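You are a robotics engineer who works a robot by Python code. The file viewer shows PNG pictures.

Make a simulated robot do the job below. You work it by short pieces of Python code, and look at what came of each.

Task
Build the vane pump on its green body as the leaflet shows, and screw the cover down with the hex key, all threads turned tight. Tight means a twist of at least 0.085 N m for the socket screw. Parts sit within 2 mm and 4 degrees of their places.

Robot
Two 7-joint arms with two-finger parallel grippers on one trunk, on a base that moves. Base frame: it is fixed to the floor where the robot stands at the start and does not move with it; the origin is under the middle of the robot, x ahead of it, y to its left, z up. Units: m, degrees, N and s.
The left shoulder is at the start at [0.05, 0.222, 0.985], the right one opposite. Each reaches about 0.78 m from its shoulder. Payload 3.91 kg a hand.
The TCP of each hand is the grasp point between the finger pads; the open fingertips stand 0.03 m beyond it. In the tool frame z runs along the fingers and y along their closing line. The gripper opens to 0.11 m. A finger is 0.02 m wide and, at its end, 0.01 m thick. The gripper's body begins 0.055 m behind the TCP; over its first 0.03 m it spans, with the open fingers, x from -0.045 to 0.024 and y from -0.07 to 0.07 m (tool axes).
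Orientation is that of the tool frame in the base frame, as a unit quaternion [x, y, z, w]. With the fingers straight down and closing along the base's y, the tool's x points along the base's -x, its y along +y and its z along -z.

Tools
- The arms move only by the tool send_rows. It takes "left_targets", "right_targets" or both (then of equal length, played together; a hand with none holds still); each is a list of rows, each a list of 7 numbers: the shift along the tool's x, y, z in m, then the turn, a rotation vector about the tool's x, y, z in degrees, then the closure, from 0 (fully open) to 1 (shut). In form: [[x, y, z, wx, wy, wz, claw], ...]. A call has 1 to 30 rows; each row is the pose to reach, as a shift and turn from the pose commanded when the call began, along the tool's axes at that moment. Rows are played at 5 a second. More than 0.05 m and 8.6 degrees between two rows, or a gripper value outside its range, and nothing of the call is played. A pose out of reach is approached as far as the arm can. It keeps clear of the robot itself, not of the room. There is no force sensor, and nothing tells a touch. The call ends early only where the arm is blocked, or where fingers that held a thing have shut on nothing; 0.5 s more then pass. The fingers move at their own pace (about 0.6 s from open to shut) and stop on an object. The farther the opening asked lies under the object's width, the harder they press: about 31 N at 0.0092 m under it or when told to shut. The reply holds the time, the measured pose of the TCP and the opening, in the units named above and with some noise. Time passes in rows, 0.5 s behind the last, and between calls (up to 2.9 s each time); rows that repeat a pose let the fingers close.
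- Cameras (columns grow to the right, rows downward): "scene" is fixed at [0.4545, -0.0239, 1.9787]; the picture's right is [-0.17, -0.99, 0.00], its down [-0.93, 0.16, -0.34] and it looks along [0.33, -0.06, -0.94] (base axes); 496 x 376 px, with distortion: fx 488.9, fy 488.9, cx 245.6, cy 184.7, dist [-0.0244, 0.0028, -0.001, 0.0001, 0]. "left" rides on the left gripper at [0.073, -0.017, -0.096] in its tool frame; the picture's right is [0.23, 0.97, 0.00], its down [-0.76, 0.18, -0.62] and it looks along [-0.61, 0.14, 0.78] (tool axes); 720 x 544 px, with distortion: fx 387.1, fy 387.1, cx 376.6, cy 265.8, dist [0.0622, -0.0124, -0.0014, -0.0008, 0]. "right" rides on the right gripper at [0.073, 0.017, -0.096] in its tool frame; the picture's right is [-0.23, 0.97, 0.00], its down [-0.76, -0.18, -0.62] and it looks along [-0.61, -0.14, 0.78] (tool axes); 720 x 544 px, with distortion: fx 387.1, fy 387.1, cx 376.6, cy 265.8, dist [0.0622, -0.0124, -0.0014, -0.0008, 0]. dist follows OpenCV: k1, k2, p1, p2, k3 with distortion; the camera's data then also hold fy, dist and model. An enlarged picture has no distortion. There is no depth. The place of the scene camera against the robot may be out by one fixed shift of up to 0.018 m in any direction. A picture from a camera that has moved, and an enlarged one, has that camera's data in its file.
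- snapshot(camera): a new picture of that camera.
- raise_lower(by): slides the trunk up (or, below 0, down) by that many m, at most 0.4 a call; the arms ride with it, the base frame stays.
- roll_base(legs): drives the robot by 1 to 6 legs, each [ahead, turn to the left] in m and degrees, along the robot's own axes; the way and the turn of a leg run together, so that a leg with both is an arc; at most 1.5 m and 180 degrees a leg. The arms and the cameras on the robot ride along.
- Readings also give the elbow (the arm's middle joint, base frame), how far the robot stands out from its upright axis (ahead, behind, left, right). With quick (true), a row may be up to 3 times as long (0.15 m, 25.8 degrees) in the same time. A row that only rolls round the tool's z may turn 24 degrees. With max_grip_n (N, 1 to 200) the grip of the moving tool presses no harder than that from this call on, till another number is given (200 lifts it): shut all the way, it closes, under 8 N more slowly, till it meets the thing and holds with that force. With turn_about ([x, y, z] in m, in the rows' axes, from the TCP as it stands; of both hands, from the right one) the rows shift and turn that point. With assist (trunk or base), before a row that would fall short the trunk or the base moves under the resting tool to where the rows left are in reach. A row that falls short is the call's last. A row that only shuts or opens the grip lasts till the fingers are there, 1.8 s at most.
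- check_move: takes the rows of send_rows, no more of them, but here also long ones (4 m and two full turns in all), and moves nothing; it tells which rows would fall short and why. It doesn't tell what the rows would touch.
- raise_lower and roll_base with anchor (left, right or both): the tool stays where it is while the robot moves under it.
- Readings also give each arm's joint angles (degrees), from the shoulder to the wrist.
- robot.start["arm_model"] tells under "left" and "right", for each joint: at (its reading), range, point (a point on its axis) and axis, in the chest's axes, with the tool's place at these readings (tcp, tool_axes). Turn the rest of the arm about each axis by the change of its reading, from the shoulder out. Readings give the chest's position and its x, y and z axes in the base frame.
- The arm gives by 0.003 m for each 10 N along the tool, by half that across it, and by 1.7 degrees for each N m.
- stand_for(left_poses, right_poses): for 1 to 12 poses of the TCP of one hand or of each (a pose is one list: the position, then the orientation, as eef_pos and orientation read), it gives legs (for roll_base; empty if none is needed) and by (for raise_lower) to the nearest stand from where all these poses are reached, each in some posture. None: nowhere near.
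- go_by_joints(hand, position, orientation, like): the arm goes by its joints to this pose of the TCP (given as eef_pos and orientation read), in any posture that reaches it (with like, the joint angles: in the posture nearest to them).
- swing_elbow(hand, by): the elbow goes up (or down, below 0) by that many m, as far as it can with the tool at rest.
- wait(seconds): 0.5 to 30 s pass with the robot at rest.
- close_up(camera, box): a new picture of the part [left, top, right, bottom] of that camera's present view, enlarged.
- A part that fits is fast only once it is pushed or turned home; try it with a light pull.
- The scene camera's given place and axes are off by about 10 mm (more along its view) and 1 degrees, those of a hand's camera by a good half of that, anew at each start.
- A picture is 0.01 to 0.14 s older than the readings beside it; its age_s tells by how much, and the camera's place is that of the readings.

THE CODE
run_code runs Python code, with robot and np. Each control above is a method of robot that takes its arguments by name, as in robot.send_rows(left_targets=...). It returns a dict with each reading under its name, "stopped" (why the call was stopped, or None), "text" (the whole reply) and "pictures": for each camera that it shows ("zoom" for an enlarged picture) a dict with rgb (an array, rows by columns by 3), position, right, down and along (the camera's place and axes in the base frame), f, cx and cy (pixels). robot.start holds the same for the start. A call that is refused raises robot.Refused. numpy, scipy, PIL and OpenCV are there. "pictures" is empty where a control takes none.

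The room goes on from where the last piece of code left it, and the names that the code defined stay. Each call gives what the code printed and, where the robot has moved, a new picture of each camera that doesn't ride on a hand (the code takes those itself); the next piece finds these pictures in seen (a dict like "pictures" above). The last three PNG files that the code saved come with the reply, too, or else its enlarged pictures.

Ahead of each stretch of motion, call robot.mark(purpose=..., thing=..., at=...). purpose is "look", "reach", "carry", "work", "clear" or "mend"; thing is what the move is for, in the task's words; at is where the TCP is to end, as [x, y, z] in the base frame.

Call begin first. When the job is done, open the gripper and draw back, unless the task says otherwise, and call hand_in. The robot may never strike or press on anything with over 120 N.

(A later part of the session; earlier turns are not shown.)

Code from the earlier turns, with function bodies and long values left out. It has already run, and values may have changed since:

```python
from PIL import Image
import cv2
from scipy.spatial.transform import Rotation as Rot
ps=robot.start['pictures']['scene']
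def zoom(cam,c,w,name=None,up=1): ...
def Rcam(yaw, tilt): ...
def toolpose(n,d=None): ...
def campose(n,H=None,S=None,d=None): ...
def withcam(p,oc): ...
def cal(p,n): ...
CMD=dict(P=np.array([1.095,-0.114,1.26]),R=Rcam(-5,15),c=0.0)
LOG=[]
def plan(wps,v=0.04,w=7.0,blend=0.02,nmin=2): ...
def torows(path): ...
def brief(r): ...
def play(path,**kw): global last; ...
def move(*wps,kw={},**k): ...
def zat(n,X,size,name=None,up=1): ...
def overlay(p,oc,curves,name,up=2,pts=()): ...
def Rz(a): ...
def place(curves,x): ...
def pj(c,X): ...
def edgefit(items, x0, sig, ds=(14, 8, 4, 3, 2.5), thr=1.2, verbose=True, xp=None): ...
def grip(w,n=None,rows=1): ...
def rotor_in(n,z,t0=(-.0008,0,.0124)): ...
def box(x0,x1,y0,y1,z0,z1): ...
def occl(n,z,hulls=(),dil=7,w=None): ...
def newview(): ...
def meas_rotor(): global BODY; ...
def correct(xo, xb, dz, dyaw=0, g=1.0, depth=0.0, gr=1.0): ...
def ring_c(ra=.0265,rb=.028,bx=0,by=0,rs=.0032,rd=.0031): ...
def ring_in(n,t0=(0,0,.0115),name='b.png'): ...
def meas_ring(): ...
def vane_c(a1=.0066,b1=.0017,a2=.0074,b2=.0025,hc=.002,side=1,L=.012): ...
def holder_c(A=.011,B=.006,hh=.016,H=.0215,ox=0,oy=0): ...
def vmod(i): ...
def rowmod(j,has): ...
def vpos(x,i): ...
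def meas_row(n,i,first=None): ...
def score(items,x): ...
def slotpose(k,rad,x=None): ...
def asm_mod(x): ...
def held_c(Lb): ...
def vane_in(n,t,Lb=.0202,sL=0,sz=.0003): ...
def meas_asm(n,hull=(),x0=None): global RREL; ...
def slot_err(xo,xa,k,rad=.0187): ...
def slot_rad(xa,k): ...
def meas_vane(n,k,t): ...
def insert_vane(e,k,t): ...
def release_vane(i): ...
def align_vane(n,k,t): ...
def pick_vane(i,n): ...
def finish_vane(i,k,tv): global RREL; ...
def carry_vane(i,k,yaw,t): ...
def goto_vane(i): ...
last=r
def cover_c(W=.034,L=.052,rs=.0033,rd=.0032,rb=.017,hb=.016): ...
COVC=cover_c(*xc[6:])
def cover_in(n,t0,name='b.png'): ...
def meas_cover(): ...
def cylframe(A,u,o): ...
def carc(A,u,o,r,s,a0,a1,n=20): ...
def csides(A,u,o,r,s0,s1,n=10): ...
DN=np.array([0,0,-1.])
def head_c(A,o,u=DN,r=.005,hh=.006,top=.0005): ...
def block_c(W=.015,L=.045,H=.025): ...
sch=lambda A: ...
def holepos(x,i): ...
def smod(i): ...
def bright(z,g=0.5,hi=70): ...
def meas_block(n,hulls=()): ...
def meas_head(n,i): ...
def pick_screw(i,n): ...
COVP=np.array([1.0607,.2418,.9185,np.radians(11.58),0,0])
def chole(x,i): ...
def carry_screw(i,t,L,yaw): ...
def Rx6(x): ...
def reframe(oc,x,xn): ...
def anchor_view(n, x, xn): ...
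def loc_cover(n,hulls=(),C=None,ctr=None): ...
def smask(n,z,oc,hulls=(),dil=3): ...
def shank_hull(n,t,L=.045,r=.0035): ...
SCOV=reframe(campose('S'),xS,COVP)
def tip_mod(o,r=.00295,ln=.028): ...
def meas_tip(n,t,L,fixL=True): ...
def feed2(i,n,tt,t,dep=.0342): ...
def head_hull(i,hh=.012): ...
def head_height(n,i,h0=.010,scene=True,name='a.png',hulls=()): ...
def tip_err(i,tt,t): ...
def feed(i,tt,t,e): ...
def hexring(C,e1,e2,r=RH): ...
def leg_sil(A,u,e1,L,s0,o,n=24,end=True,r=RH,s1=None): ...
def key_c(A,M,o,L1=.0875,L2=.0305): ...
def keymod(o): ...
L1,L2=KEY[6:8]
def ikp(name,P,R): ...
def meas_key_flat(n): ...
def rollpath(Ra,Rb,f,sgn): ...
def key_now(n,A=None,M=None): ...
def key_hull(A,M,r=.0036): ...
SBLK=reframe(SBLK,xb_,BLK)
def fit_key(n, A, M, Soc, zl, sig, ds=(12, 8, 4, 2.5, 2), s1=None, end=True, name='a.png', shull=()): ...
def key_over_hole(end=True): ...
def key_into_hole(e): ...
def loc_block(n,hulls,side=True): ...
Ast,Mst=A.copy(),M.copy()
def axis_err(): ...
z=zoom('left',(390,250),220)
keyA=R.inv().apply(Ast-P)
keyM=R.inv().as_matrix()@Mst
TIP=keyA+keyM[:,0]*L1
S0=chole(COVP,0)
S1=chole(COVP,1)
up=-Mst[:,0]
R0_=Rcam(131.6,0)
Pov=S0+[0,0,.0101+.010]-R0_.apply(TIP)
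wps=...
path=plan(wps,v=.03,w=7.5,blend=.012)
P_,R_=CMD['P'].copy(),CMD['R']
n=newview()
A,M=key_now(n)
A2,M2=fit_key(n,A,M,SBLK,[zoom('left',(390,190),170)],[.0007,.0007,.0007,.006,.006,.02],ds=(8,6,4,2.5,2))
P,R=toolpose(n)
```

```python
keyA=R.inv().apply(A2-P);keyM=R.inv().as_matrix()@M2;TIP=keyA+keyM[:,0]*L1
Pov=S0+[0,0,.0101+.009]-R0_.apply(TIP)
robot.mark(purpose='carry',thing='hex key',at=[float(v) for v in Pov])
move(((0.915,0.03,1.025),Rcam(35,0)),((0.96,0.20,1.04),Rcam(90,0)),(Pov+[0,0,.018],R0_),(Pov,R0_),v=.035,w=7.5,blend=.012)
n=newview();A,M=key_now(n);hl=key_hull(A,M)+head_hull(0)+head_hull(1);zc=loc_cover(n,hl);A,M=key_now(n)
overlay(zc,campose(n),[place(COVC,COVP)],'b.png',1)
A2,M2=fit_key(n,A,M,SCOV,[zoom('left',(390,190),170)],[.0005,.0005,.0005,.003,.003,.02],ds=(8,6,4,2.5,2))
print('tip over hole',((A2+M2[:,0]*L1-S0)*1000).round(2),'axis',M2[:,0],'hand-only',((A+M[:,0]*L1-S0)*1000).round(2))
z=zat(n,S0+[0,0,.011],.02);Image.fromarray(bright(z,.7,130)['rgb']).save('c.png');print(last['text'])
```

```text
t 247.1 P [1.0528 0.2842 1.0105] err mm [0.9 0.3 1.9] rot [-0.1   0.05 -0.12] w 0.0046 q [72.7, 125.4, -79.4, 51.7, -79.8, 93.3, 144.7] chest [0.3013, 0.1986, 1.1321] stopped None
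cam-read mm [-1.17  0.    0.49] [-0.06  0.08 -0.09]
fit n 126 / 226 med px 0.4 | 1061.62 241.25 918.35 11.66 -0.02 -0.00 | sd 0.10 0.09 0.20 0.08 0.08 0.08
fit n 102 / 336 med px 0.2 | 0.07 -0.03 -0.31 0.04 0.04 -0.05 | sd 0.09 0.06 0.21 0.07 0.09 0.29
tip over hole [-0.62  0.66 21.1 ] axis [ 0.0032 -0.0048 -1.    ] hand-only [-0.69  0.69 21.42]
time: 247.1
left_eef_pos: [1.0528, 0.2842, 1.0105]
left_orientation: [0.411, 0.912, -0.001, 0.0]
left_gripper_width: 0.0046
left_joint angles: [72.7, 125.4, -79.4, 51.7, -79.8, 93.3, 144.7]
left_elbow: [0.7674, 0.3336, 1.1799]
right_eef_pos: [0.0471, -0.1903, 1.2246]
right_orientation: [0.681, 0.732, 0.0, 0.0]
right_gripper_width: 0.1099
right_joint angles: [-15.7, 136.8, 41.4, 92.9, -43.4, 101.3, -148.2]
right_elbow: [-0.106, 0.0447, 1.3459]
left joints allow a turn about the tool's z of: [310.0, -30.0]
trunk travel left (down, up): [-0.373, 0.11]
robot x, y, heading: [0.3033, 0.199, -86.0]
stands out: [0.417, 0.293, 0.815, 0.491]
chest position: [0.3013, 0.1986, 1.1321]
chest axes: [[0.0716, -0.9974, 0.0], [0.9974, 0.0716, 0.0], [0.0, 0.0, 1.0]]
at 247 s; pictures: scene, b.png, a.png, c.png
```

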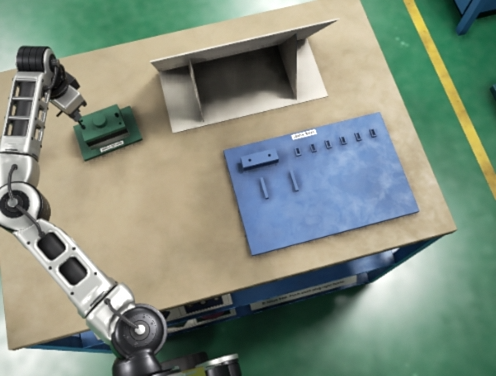

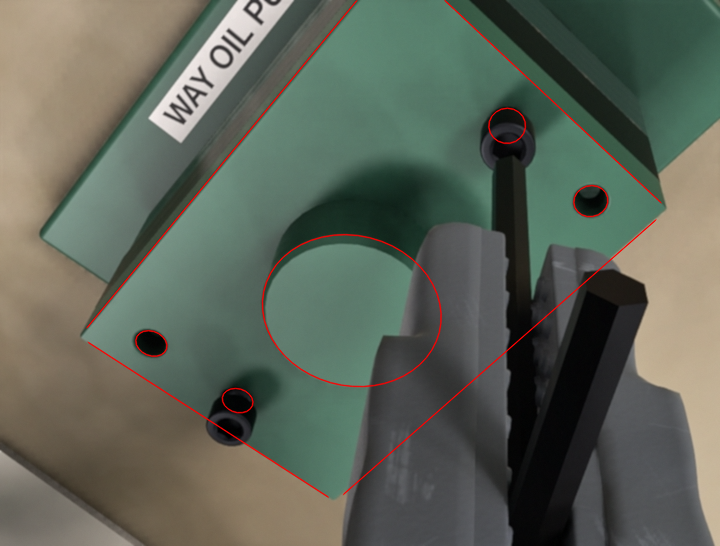

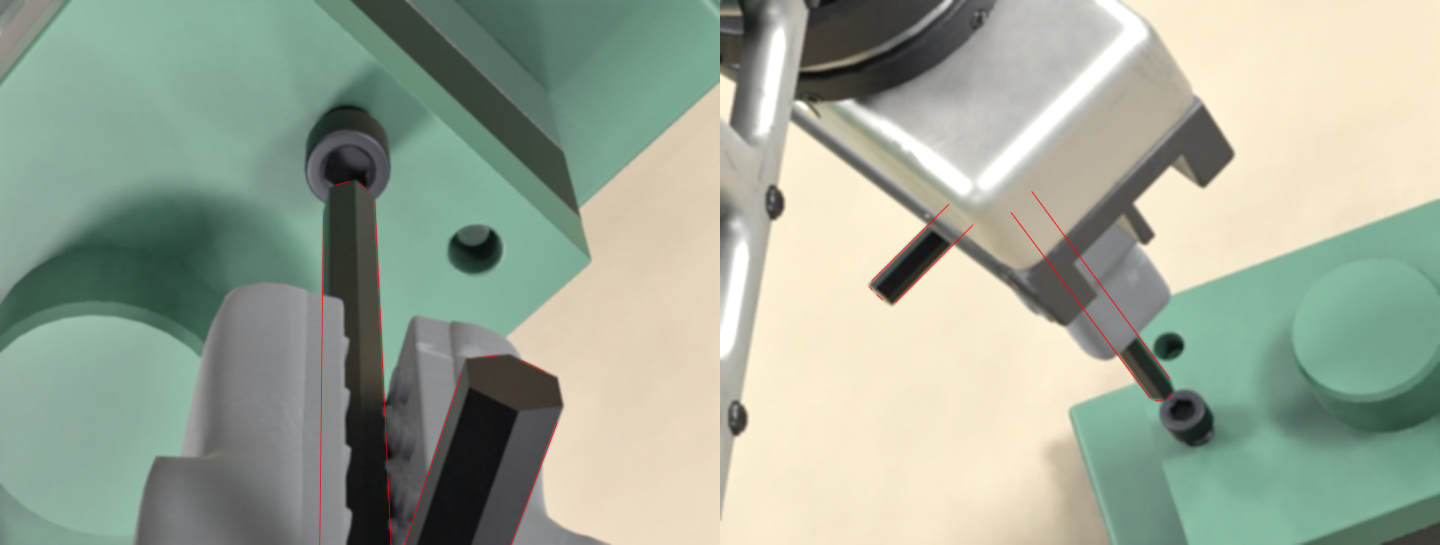

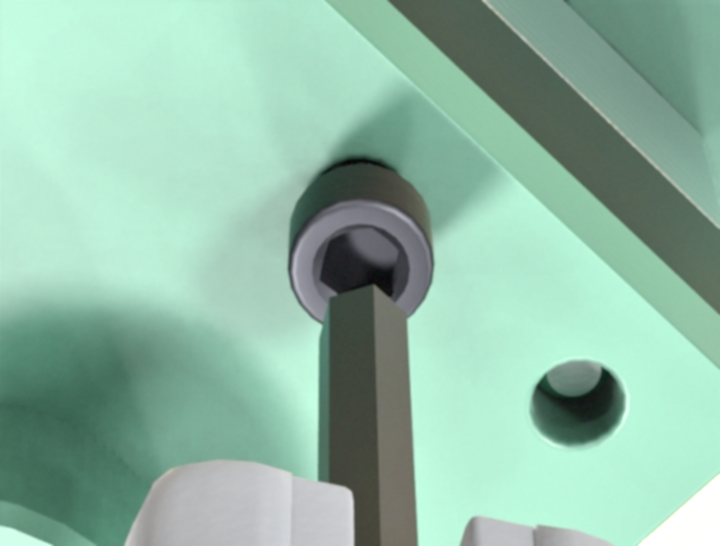

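```python
Hd=head_height(n,0,hulls=key_hull(A2,M2))
def topview(c,X,half=.0065,N=520):
    g=np.linspace(-half,half,N);XX,YY=np.meshgrid(g,-g)
    Q=np.c_[XX.ravel(),YY.ravel(),np.zeros(N*N)]+X;U=pj(c,Q).reshape(N,N,2).astype(np.float32)
    return cv2.remap(c['rgb'],U[...,0],U[...,1],cv2.INTER_CUBIC)
def sock_view(n,Hd,ang,name='c.png'):
    z=cal(zat(n,Hd,.02),n);zs=withcam(zoom('scene',pj(withcam(ps,SCOV),Hd[None])[0],50),SCOV);ims=[]
    for c in (z,zs):
        im=topview(bright(c,.6,90),Hd-[0,0,.0004]).copy()
        for k in range(6):
            a_=np.radians(ang+60*k);d=np.array([np.cos(a_),-np.sin(a_)])*40
            cv2.line(im,tuple((260+d*3.6).astype(int).tolist()),tuple((260+d*6).astype(int).tolist()),(255,0,0),1,cv2.LINE_AA)
        ims.append(im)
    Image.fromarray(np.hstack(ims)).save(name)
sock_view(n,Hd,11.6)
print('key yaw',np.degrees(np.arctan2(-M2[1,1],-M2[0,1])))
```

```text
fit n 64 / 100 med px 0.34 | 1052.43 283.84 928.47 0.00 0.00 0.00 | sd 0.07 0.05 0.23 0.00 0.00 0.00
head over hole mm [ 0.36 -0.08  9.97]
key yaw 131.25071329703889
at 247 s; pictures: a.png, c.png
```

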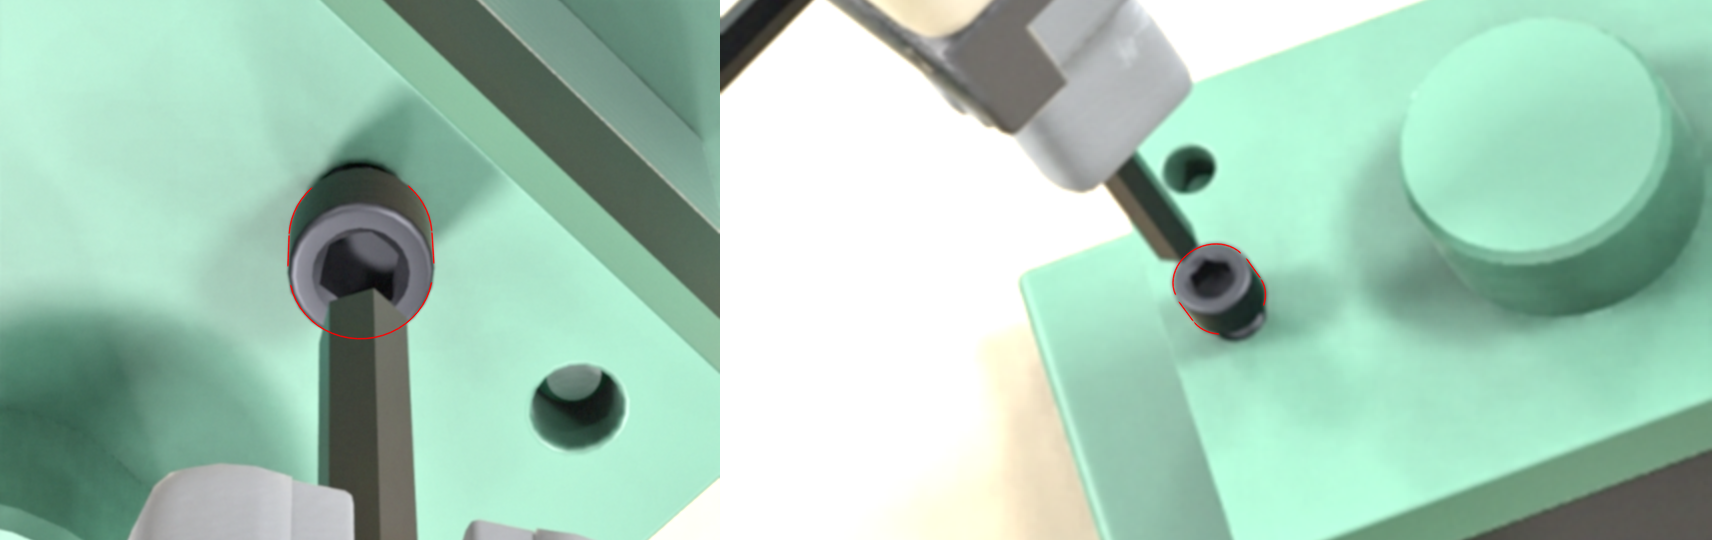

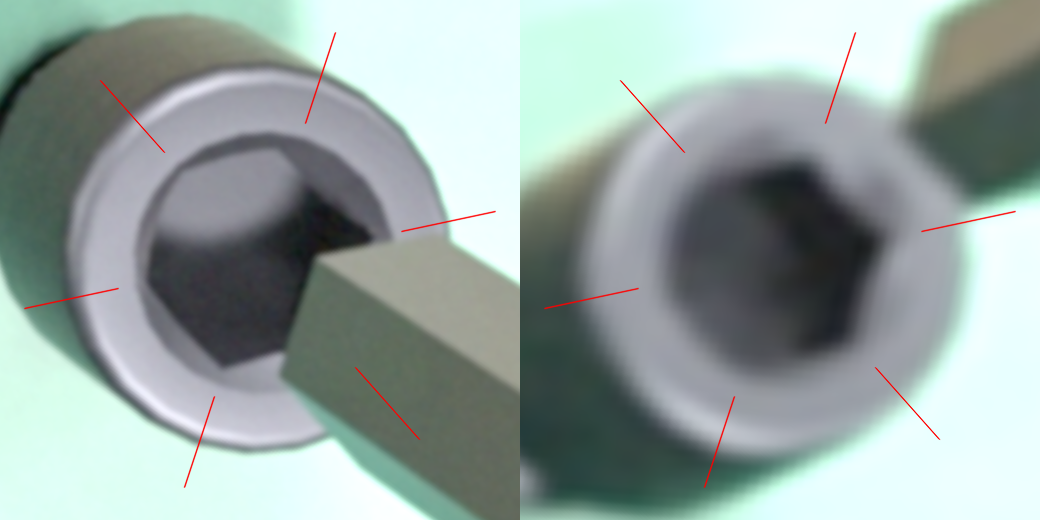

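```python
def yawof(M): return np.degrees(np.arctan2(-M[1,1],-M[0,1]))
def tip_err(Hd,end=False,scene=True):
    n=newview();A,M=key_now(n);hl=key_hull(A,M)+head_hull(0)+head_hull(1);zc=loc_cover(n,hl);A,M=key_now(n);T=A+M[:,0]*L1
    overlay(zc,campose(n),[place(COVC,COVP)],'b.png',1)
    A2,M2=fit_key(n,A,M,SCOV if scene else None,[zoom('left',(390,190),170)],[.0005,.0005,.0005,.002,.002,.02],ds=(6,4,2.5,2),end=end,s1=L1-.009+min(0.006,T[2]-Hd[2]))
    e=A2+M2[:,0]*L1-Hd
    print('TIP-HEAD',(e*1000).round(2),'hand-only',((T-Hd)*1000).round(2),'axis',M2[:,0],'yaw',yawof(M2).round(2));return n,e
e=A2+M2[:,0]*L1-Hd;print(e)
Pn=CMD['P']-e*[.8,.8,1]+[0,0,.0015]
robot.mark(purpose='carry',thing='hex key',at=[float(v) for v in Pn])
move((Pn+[0,0,.004],CMD['R']),(Pn,CMD['R']),v=.008,blend=.001)
n,e=tip_err(Hd)
```

```text
[-0.001   0.0007  0.0111]
t 248.1 P [1.0533 0.2822 1.0002] err mm [ 0.6 -1.1  1.2] rot [-0.21  0.09 -0.12] w 0.0046 q [75.5, 124.6, -80.6, 51.6, -81.9, 93.1, 145.1] chest [0.3009, 0.1995, 1.1297] stopped None
cam-read mm [ 0.46 -1.74  1.49] [ 0.08  0.01 -0.11]
fit n 123 / 226 med px 0.38 | 1060.94 241.12 918.89 11.65 -0.03 -0.00 | sd 0.10 0.08 0.19 0.08 0.08 0.08
fit n 62 / 316 med px 0.12 | 0.15 -0.10 -0.27 -0.00 0.01 -0.02 | sd 0.19 0.14 0.26 0.10 0.10 0.27
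TIP-HEAD [ 1.08 -2.07  0.83] hand-only [ 0.93 -1.98  1.1 ] axis [ 0.0037 -0.0058 -1.    ] yaw 131.27
at 248 s; pictures: scene, b.png, a.png
```

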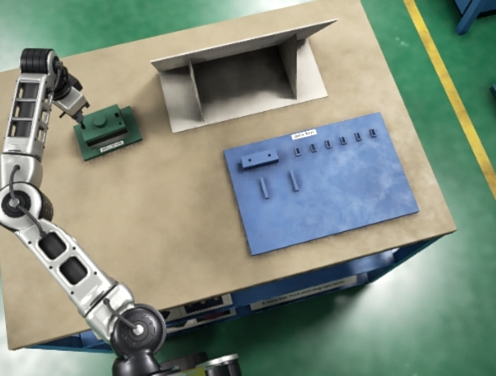

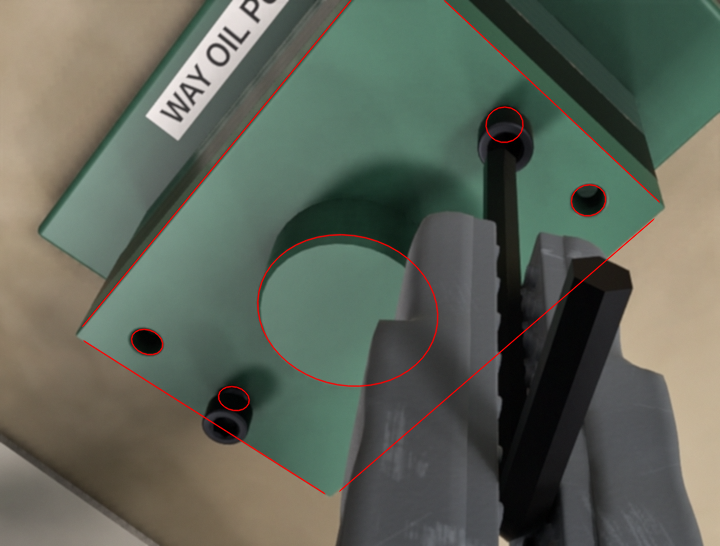

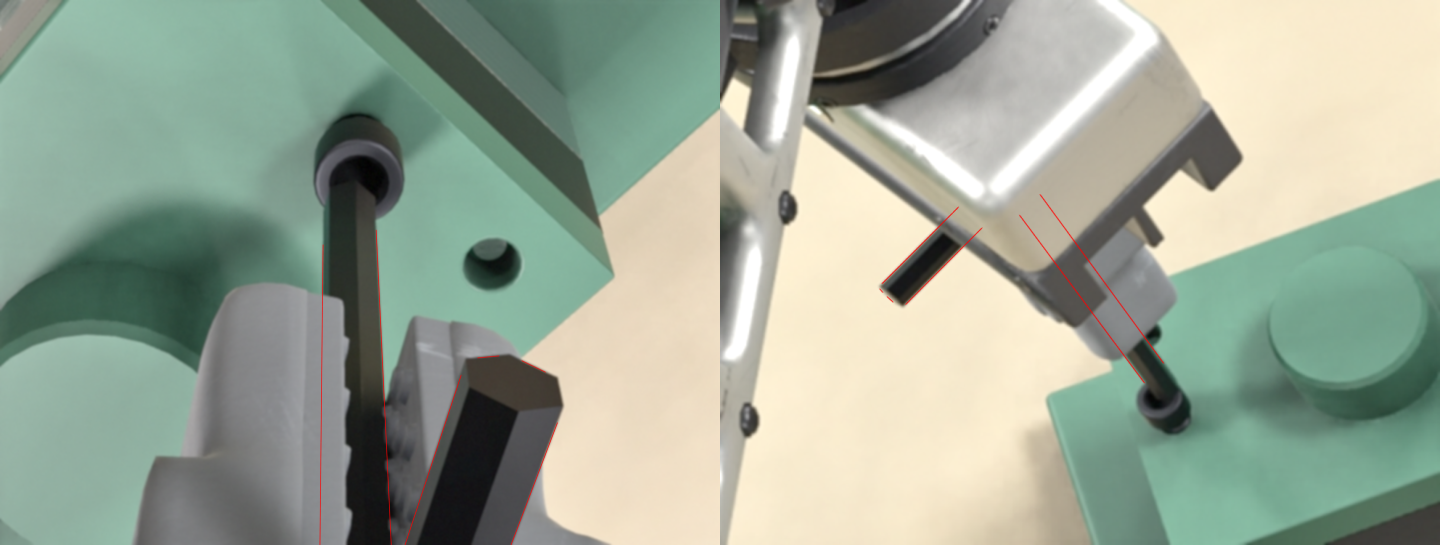

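```python
move((CMD['P']-e*[.75,.75,0],CMD['R']),nmin=1)
n,e=tip_err(Hd)
```

```text
t 249.0 P [1.0533 0.2848 0.9979] err mm [ 1.4 -0.  -1.1] rot [-0.21  0.09 -0.12] w 0.0046 q [75.8, 125.1, -80.9, 52.0, -81.8, 92.9, 145.1] chest [0.3008, 0.1995, 1.1297] stopped None
cam-read mm [-0.98 -1.08  2.11] [ 0.12  0.05 -0.2 ]
fit n 120 / 226 med px 0.46 | 1061.25 241.87 917.62 11.60 -0.02 -0.00 | sd 0.10 0.09 0.20 0.08 0.08 0.08
fit n 61 / 316 med px 0.1 | 0.26 -0.17 -0.58 0.01 0.01 -0.08 | sd 0.19 0.13 0.25 0.10 0.10 0.28
TIP-HEAD [ 0.1   0.06 -0.19] hand-only [-0.17  0.22  0.39] axis [ 0.0032 -0.0054 -1.    ] yaw 131.21
at 249 s; pictures: scene, b.png, a.png
```

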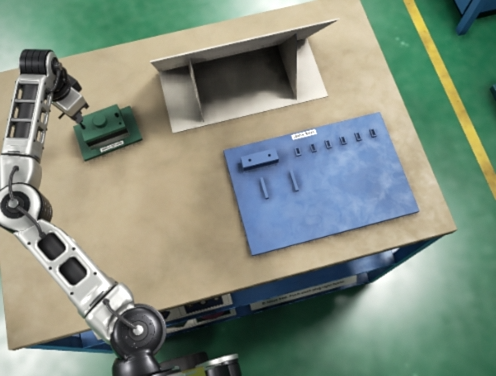

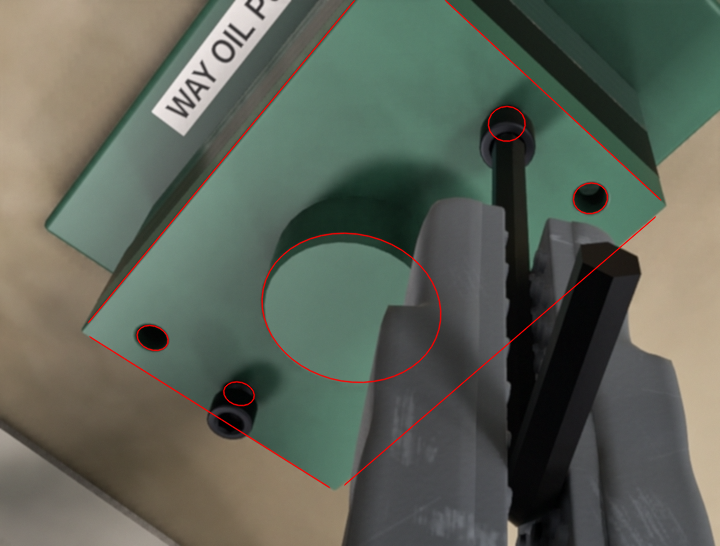

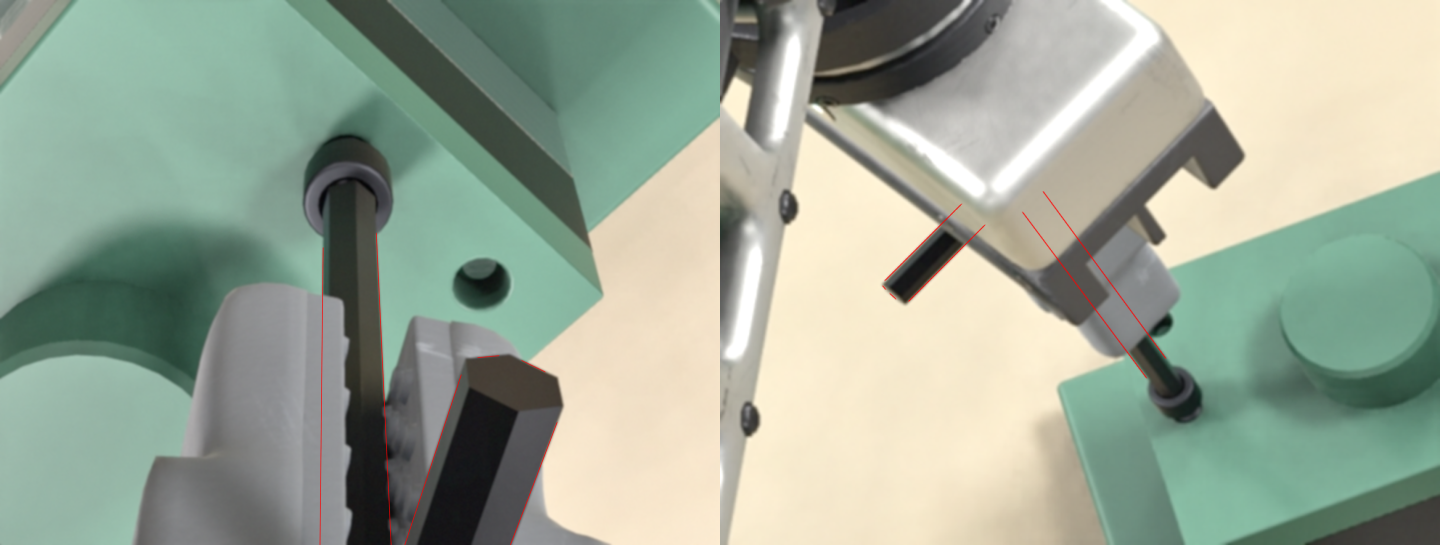

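```python
Pin0=CMD['P'].copy()
robot.mark(purpose='work',thing='hex key in the first socket screw',at=[float(v) for v in CMD['P']-[0,0,.004]])
move((CMD['P']-[0,0,.004],CMD['R']),v=.003)
n,e=tip_err(Hd)
```

```text
t 249.9 P [1.053  0.2842 0.9948] err mm [ 1.1 -0.6 -0.2] rot [-0.1   0.05 -0.12] w 0.0046 q [76.2, 125.2, -81.6, 52.3, -81.8, 92.5, 145.2] chest [0.3008, 0.1995, 1.1297] stopped None
cam-read mm [-0.15  0.08  1.94] [ 0.01 -0.01 -0.13]
fit n 111 / 226 med px 0.73 | 1061.77 242.03 918.06 11.62 -0.03 -0.00 | sd 0.09 0.09 0.20 0.09 0.08 0.08
fit n 56 / 316 med px 0.1 | 0.12 -0.06 -0.18 -0.00 0.00 -0.05 | sd 0.20 0.14 0.29 0.10 0.11 0.34
TIP-HEAD [-0.33  0.03 -3.41] hand-only [-0.45  0.09 -3.23] axis [ 0.0047 -0.0047 -1.    ] yaw 131.27
at 250 s; pictures: scene, b.png, a.png
```

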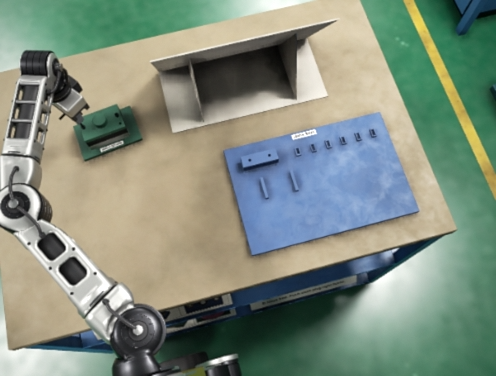

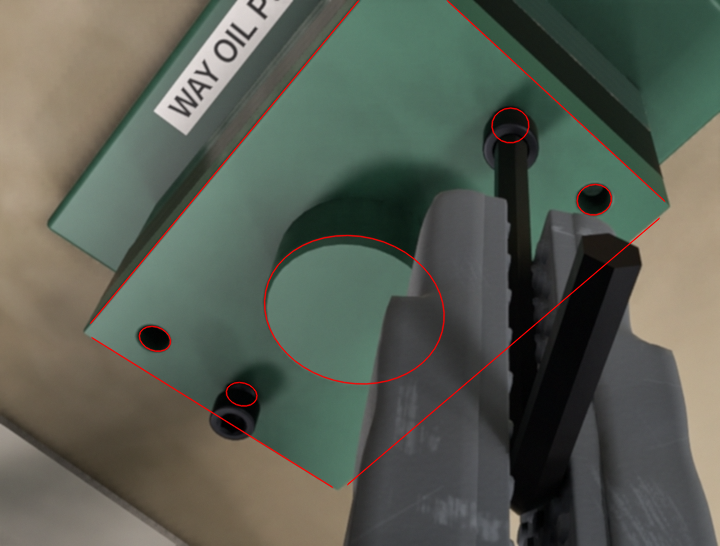

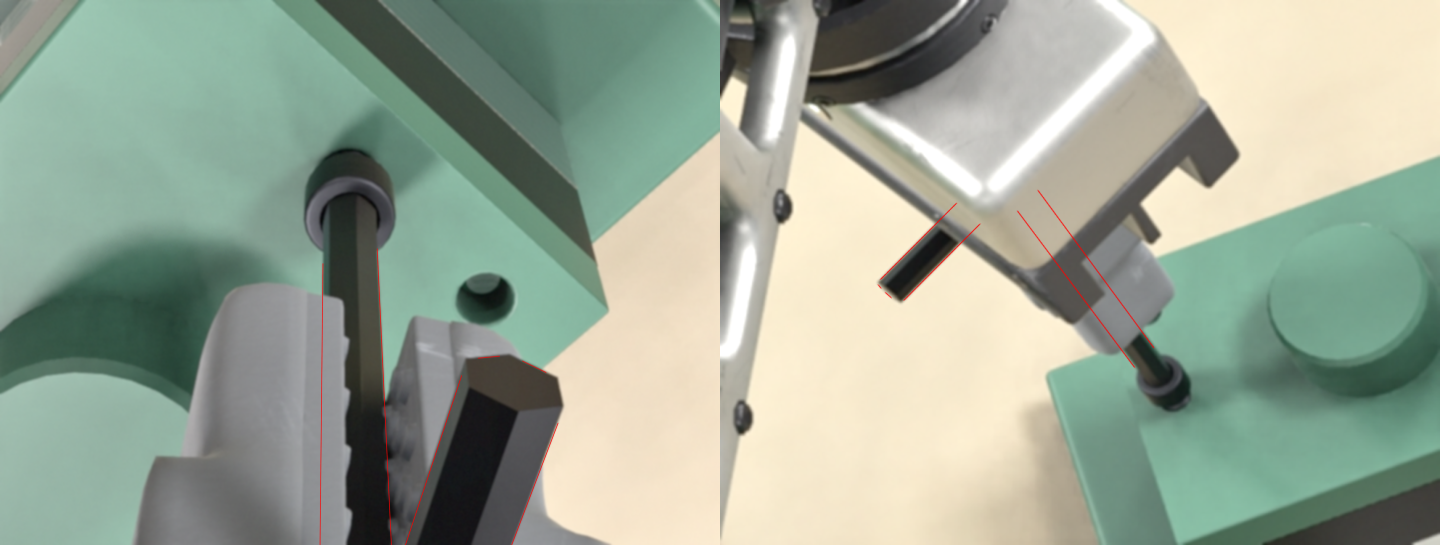

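```python
def rollrows(rows,**kw):
    # rows: (world shift from the present command, roll about the tool's z in degrees)
    global last
    Ri=CMD['R'].inv();T=[[float(x) for x in np.r_[Ri.apply(d),0,0,a,CMD['c']]] for d,a in rows]
    r=robot.send_rows(left_targets=T,**kw);last=r;d,a=rows[-1]
    CMD['P']=CMD['P']+d;CMD['R']=CMD['R']*Rot.from_rotvec([0,0,np.radians(a)]);LOG.append((dict(CMD),{k:v for k,v in r.items() if k!='pictures'}));brief(r)
    if r['stopped']: print(r['text']);raise RuntimeError('stopped')
    return r
def ease(deg,step):
    n=int(np.ceil(abs(deg)/step))+1;wt=np.minimum(1,np.minimum(np.arange(n)+1,n-np.arange(n))/2.);return np.cumsum(wt)/wt.sum()
def turn(deg,dz=0,step=18,dxy=(0,0),**kw): return rollrows([(np.r_[dxy,-dz]*f,deg*f) for f in ease(deg,step)],**kw)
def headnow(n,i,h0):
    A,M=key_now(n);return head_height(n,i,h0,hulls=key_hull(A,M,.0031),name='c.png')
robot.mark(purpose='work',thing='first socket screw, with the hex key',at=[float(v) for v in CMD['P']-[0,0,.0015]])
try:
    turn(120,.0015,15)
except robot.Refused as ex:
    print('refused',ex)
n,e=tip_err(Hd);Hn=headnow(n,0,.0095)
```

```text
t 252.1 P [1.0525 0.2837 0.9948] err mm [ 0.6 -1.1  1.3] rot [ 0.11  0.01 -0.24] w 0.0046 q [78.2, 125.0, -81.1, 52.5, -84.2, 93.5, 25.6] chest [0.3011, 0.1993, 1.1307] stopped None
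cam-read mm [-1.24 -0.43  0.21] [-0.04 -0.06  0.04]
fit n 151 / 226 med px 0.35 | 1060.11 241.28 917.64 11.50 -0.01 -0.03 | sd 0.06 0.08 0.17 0.07 0.08 0.08
fit n 55 / 316 med px 0.21 | -0.02 0.01 -0.03 -0.00 0.01 -0.03 | sd 0.26 0.13 0.44 0.10 0.10 0.29
TIP-HEAD [-0.04  0.13 -3.73] hand-only [-0.02  0.12 -3.69] axis [-0.006  -0.0013 -1.    ] yaw 11.39
fit n 53 / 100 med px 0.51 | 1052.22 283.88 928.09 0.00 0.00 0.00 | sd 0.09 0.05 0.22 0.00 0.00 0.00
head over hole mm [ 0.15 -0.05  9.59]
at 252 s; pictures: scene, b.png, a.png, c.png
```

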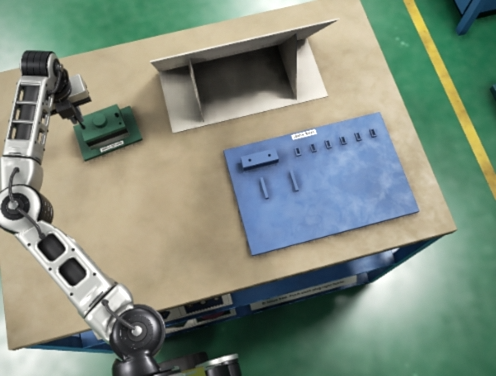

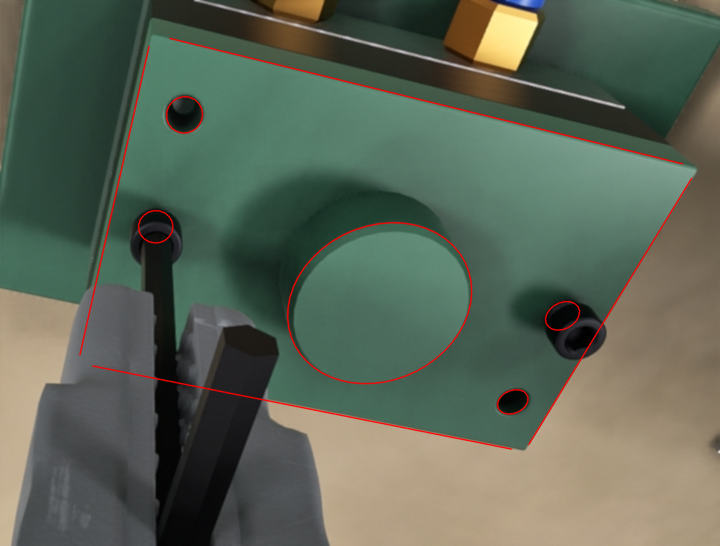

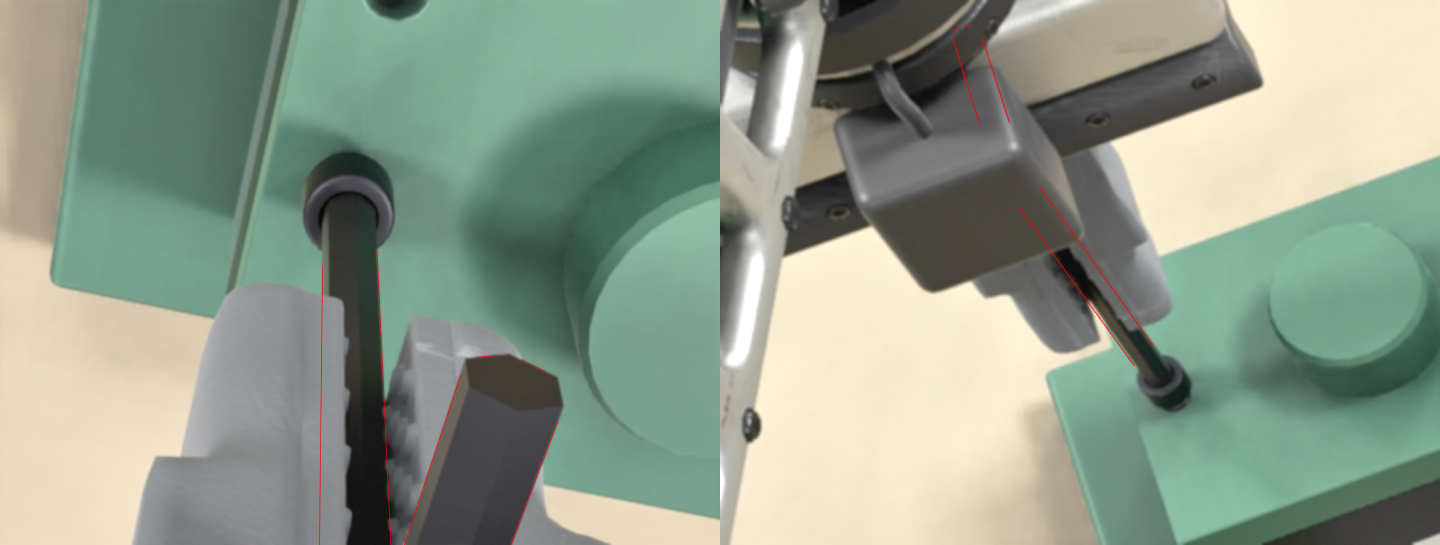

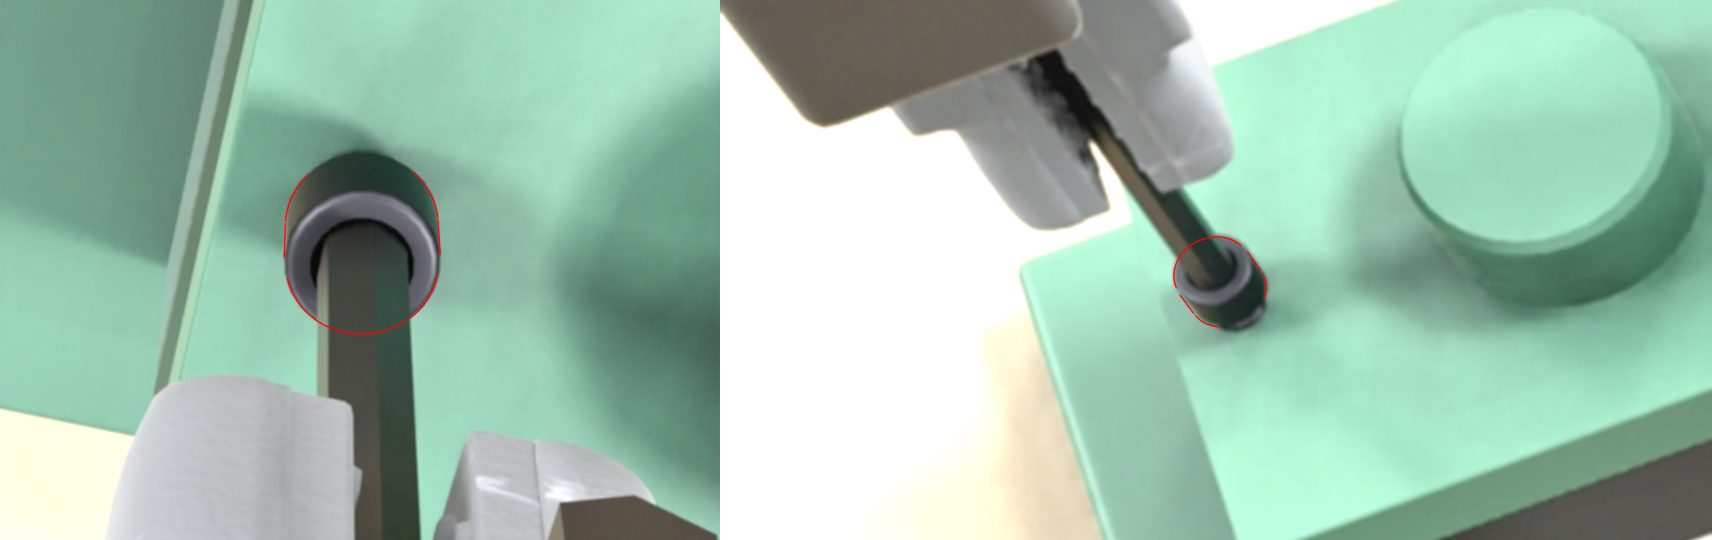

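```python
turn(180,.0005,20)
n,e=tip_err(Hd,scene=False);A,M=key_now(n);Hn=head_height(n,0,.009,scene=False,hulls=key_hull(A,M,.0031),name='c.png')
zoom('scene',pj(withcam(ps,SCOV),(Hd+[0,0,.04])[None])[0],80,'b.png');print(last['left joints allow a turn about the tool\'s z of'])
```

```text
t 254.4 P [1.0538 0.2845 0.9956] err mm [ 1.9 -0.3  2.6] rot [ 0.01 -0.11 -0.12] w 0.0046 q [81.4, 124.6, -80.0, 52.3, -87.9, 95.2, -154.5] chest [0.3014, 0.1992, 1.1309] stopped None
cam-read mm [-1.24 -1.21 -0.58] [-0.12  0.05 -0.15]
fit n 135 / 226 med px 0.54 | 1061.75 241.66 918.35 11.47 -0.02 0.01 | sd 0.10 0.06 0.21 0.08 0.08 0.08
fit n 30 / 158 med px 0.06 | 0.02 -0.02 -0.01 -0.00 -0.00 0.02 | sd 0.26 0.13 0.44 0.10 0.10 0.29
TIP-HEAD [-0.22  0.22 -4.02] hand-only [-0.24  0.24 -4.  ] axis [ 0.0076  0.0022 -1.    ] yaw -168.53
fit n 33 / 50 med px 0.44 | 1052.05 284.00 928.69 0.00 0.00 0.00 | sd 0.12 0.06 0.33 0.00 0.00 0.00
head over hole mm [-0.01  0.08 10.19]
[10.0, -330.0]
at 254 s; pictures: scene, a.png, c.png, b.png
```

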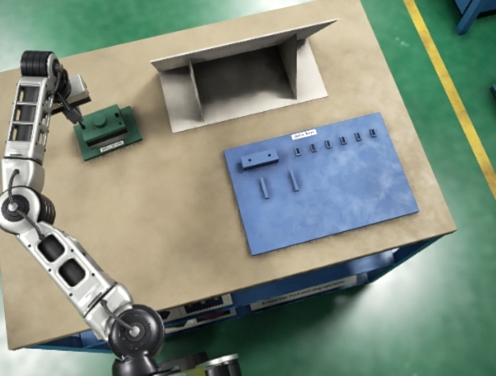

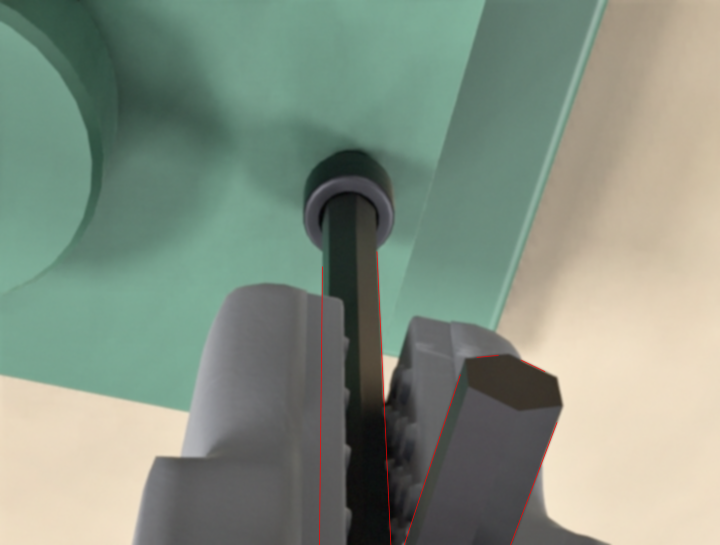

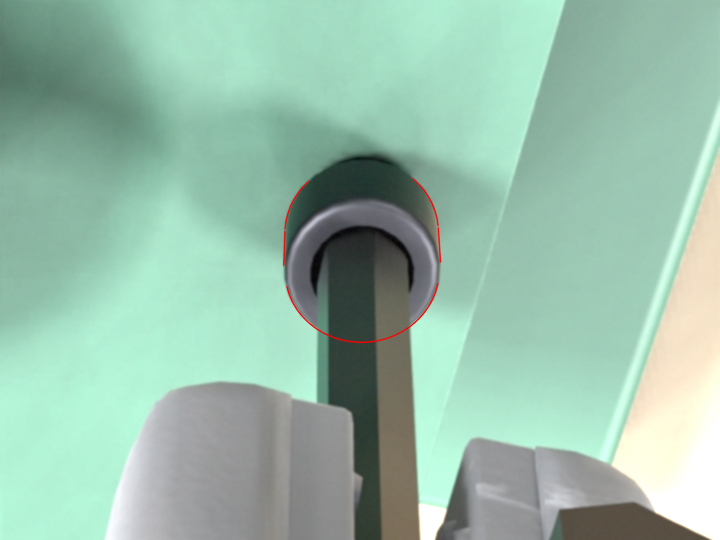

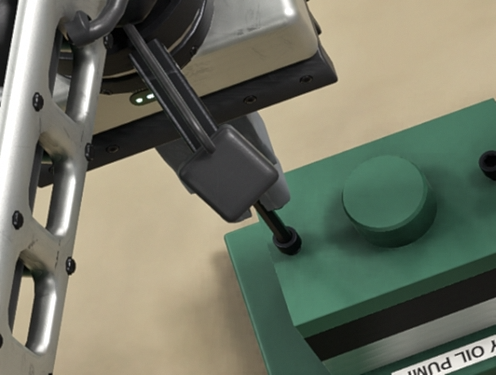

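```python
Hn=headnow(n,0,.0093)
def scz(i,k=4):
    uv=pj(withcam(ps,SCOV),(chole(COVP,i)+[0,0,.008])[None])[0];zs=[zoom('scene',uv,50) for _ in range(k)];z=dict(zs[0]);z['rgb']=np.mean([q['rgb'] for q in zs],0);return withcam(z,SCOV)
def crop(z,i,hi=110):
    uv=pj(z,(chole(COVP,i)+[0,0,.006])[None])[0].round().astype(int);im=bright(z,.6,hi)['rgb'][uv[1]-45:uv[1]+45,uv[0]-45:uv[0]+45];return cv2.resize(im,None,fx=6,fy=6,interpolation=cv2.INTER_CUBIC)
SZ={0:[(300,scz(0))],1:[(0,scz(1))]}
Image.fromarray(np.hstack([crop(SZ[0][0][1],0),crop(SZ[1][0][1],1)])).save('b.png')
```

```text
fit n 52 / 100 med px 0.63 | 1052.12 284.03 928.52 0.00 0.00 0.00 | sd 0.19 0.09 0.49 0.00 0.00 0.00
head over hole mm [ 0.05  0.1  10.02]
at 254 s; pictures: c.png, b.png
```

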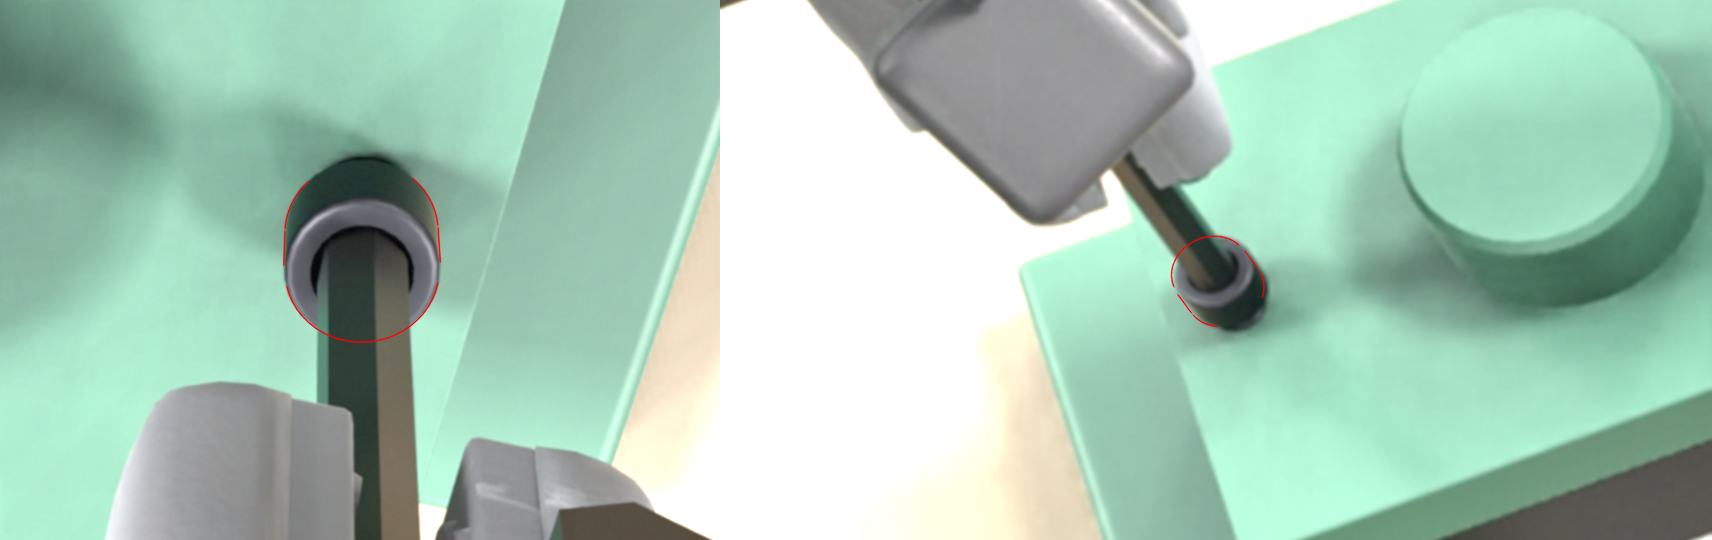

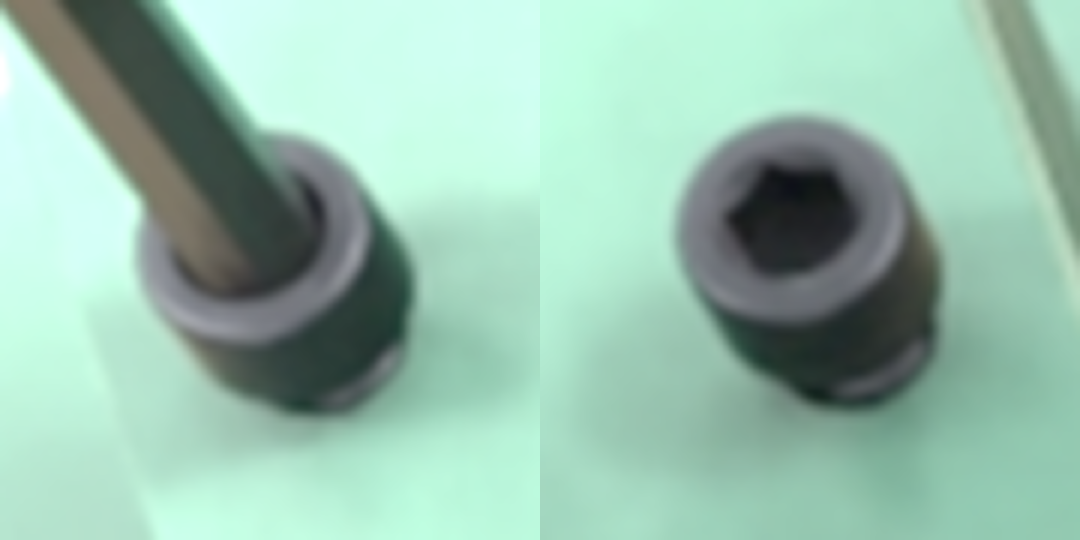

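```python
def hz(i,h0,name='c.png'):
    z=scz(i);o=z['position'];A=chole(COVP,i)+[0,0,h0];r=.00485
    mod=lambda x:[carc(x[:3],DN,o,r-.0001,.0005,100,135,10),carc(x[:3],DN,o,r-.0001,.0005,225,260,10),carc(x[:3],DN,o,r,.0061,35,85,10),carc(x[:3],DN,o,r,.0061,-85,-35,10)]+csides(x[:3],DN,o,r,.001,.0061,5)
    x=edgefit([(z,mod,None)],np.r_[A,0,0,0],[.00006,.00006,.003,0,0,0],ds=(6,4,2.5,2),thr=.8,verbose=False)
    uv=pj(z,(chole(COVP,i)+[0,0,.006])[None])[0].round().astype(int);im=overlay(bright(z,.6,110),SCOV,[mod(x)],None,6)[(uv[1]-45)*6:(uv[1]+45)*6,(uv[0]-45)*6:(uv[0]+45)*6]
    if name: Image.fromarray(im).save(name)
    d=x[:3]-chole(COVP,i);print('HEAD',i,(d*1000).round(2));return d[2]
hz(0,.009);hz(1,.010,'b.png')
```

```text
HEAD 0 [ 0.03 -0.06  9.3 ]
HEAD 1 [ 0.02 -0.06 10.3 ]
at 254 s; pictures: c.png, b.png
```

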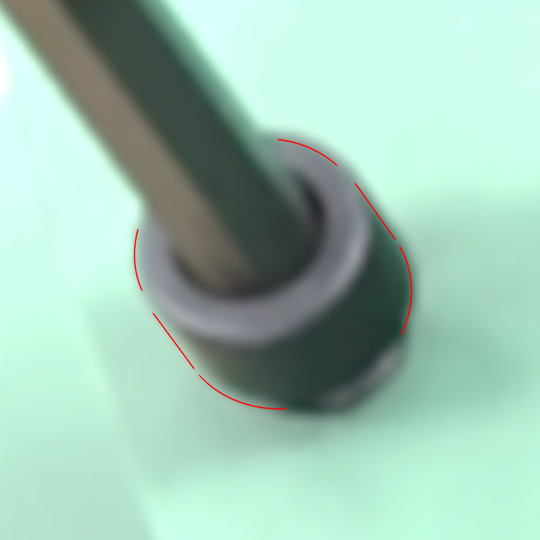

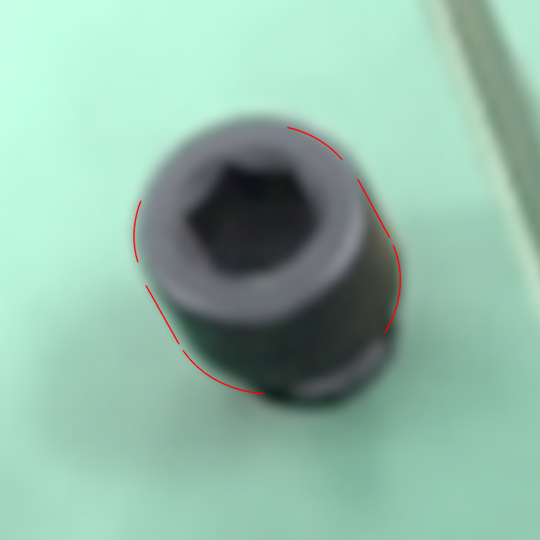

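```python
def windback(deg,lift,down=0,dxy=(0,0),rel=4):
    rows=[(np.array([0,0,lift*f]),-rel*g) for f,g in ((.3,.7),(.7,1),(1,1))]
    rows+=[(np.r_[np.array(dxy)*f,lift-down*max(0,(f-.7)/.3)],-rel-(deg-rel)*f) for f in ease(deg-rel,23)]
    return rollrows(rows)
robot.mark(purpose='work',thing='first socket screw, with the hex key',at=[float(v) for v in CMD['P']+[0,0,.0085]])
Hd=S0+[.0001,0,.0091]
windback(304,.0085)
n,e=tip_err(Hd);sock_view(n,Hd,15.6);print('cmd',(CMD['P']-Pin0)*1000)
```

```text
t 258.4 P [1.0544 0.2842 1.002 ] err mm [ 2.5 -0.6  0.5] rot [-0.11  0.04  0.09] w 0.0046 q [74.7, 125.2, -80.8, 52.1, -80.9, 92.7, 149.2] chest [0.3008, 0.1996, 1.1306] stopped None
cam-read mm [-1.75 -0.36 -0.14] [ 0.02  0.04 -0.1 ]
fit n 123 / 226 med px 0.49 | 1062.51 241.56 918.07 11.64 -0.03 -0.00 | sd 0.09 0.08 0.19 0.09 0.08 0.08
fit n 71 / 316 med px 0.1 | 0.26 -0.15 -0.30 -0.03 -0.00 0.02 | sd 0.15 0.09 0.26 0.09 0.10 0.30
TIP-HEAD [-0.1   0.12  3.49] hand-only [-0.36  0.28  3.79] axis [ 0.0047 -0.0047 -1.    ] yaw 135.55
cmd [0.  0.  2.5]
at 258 s; pictures: scene, b.png, a.png, c.png
```

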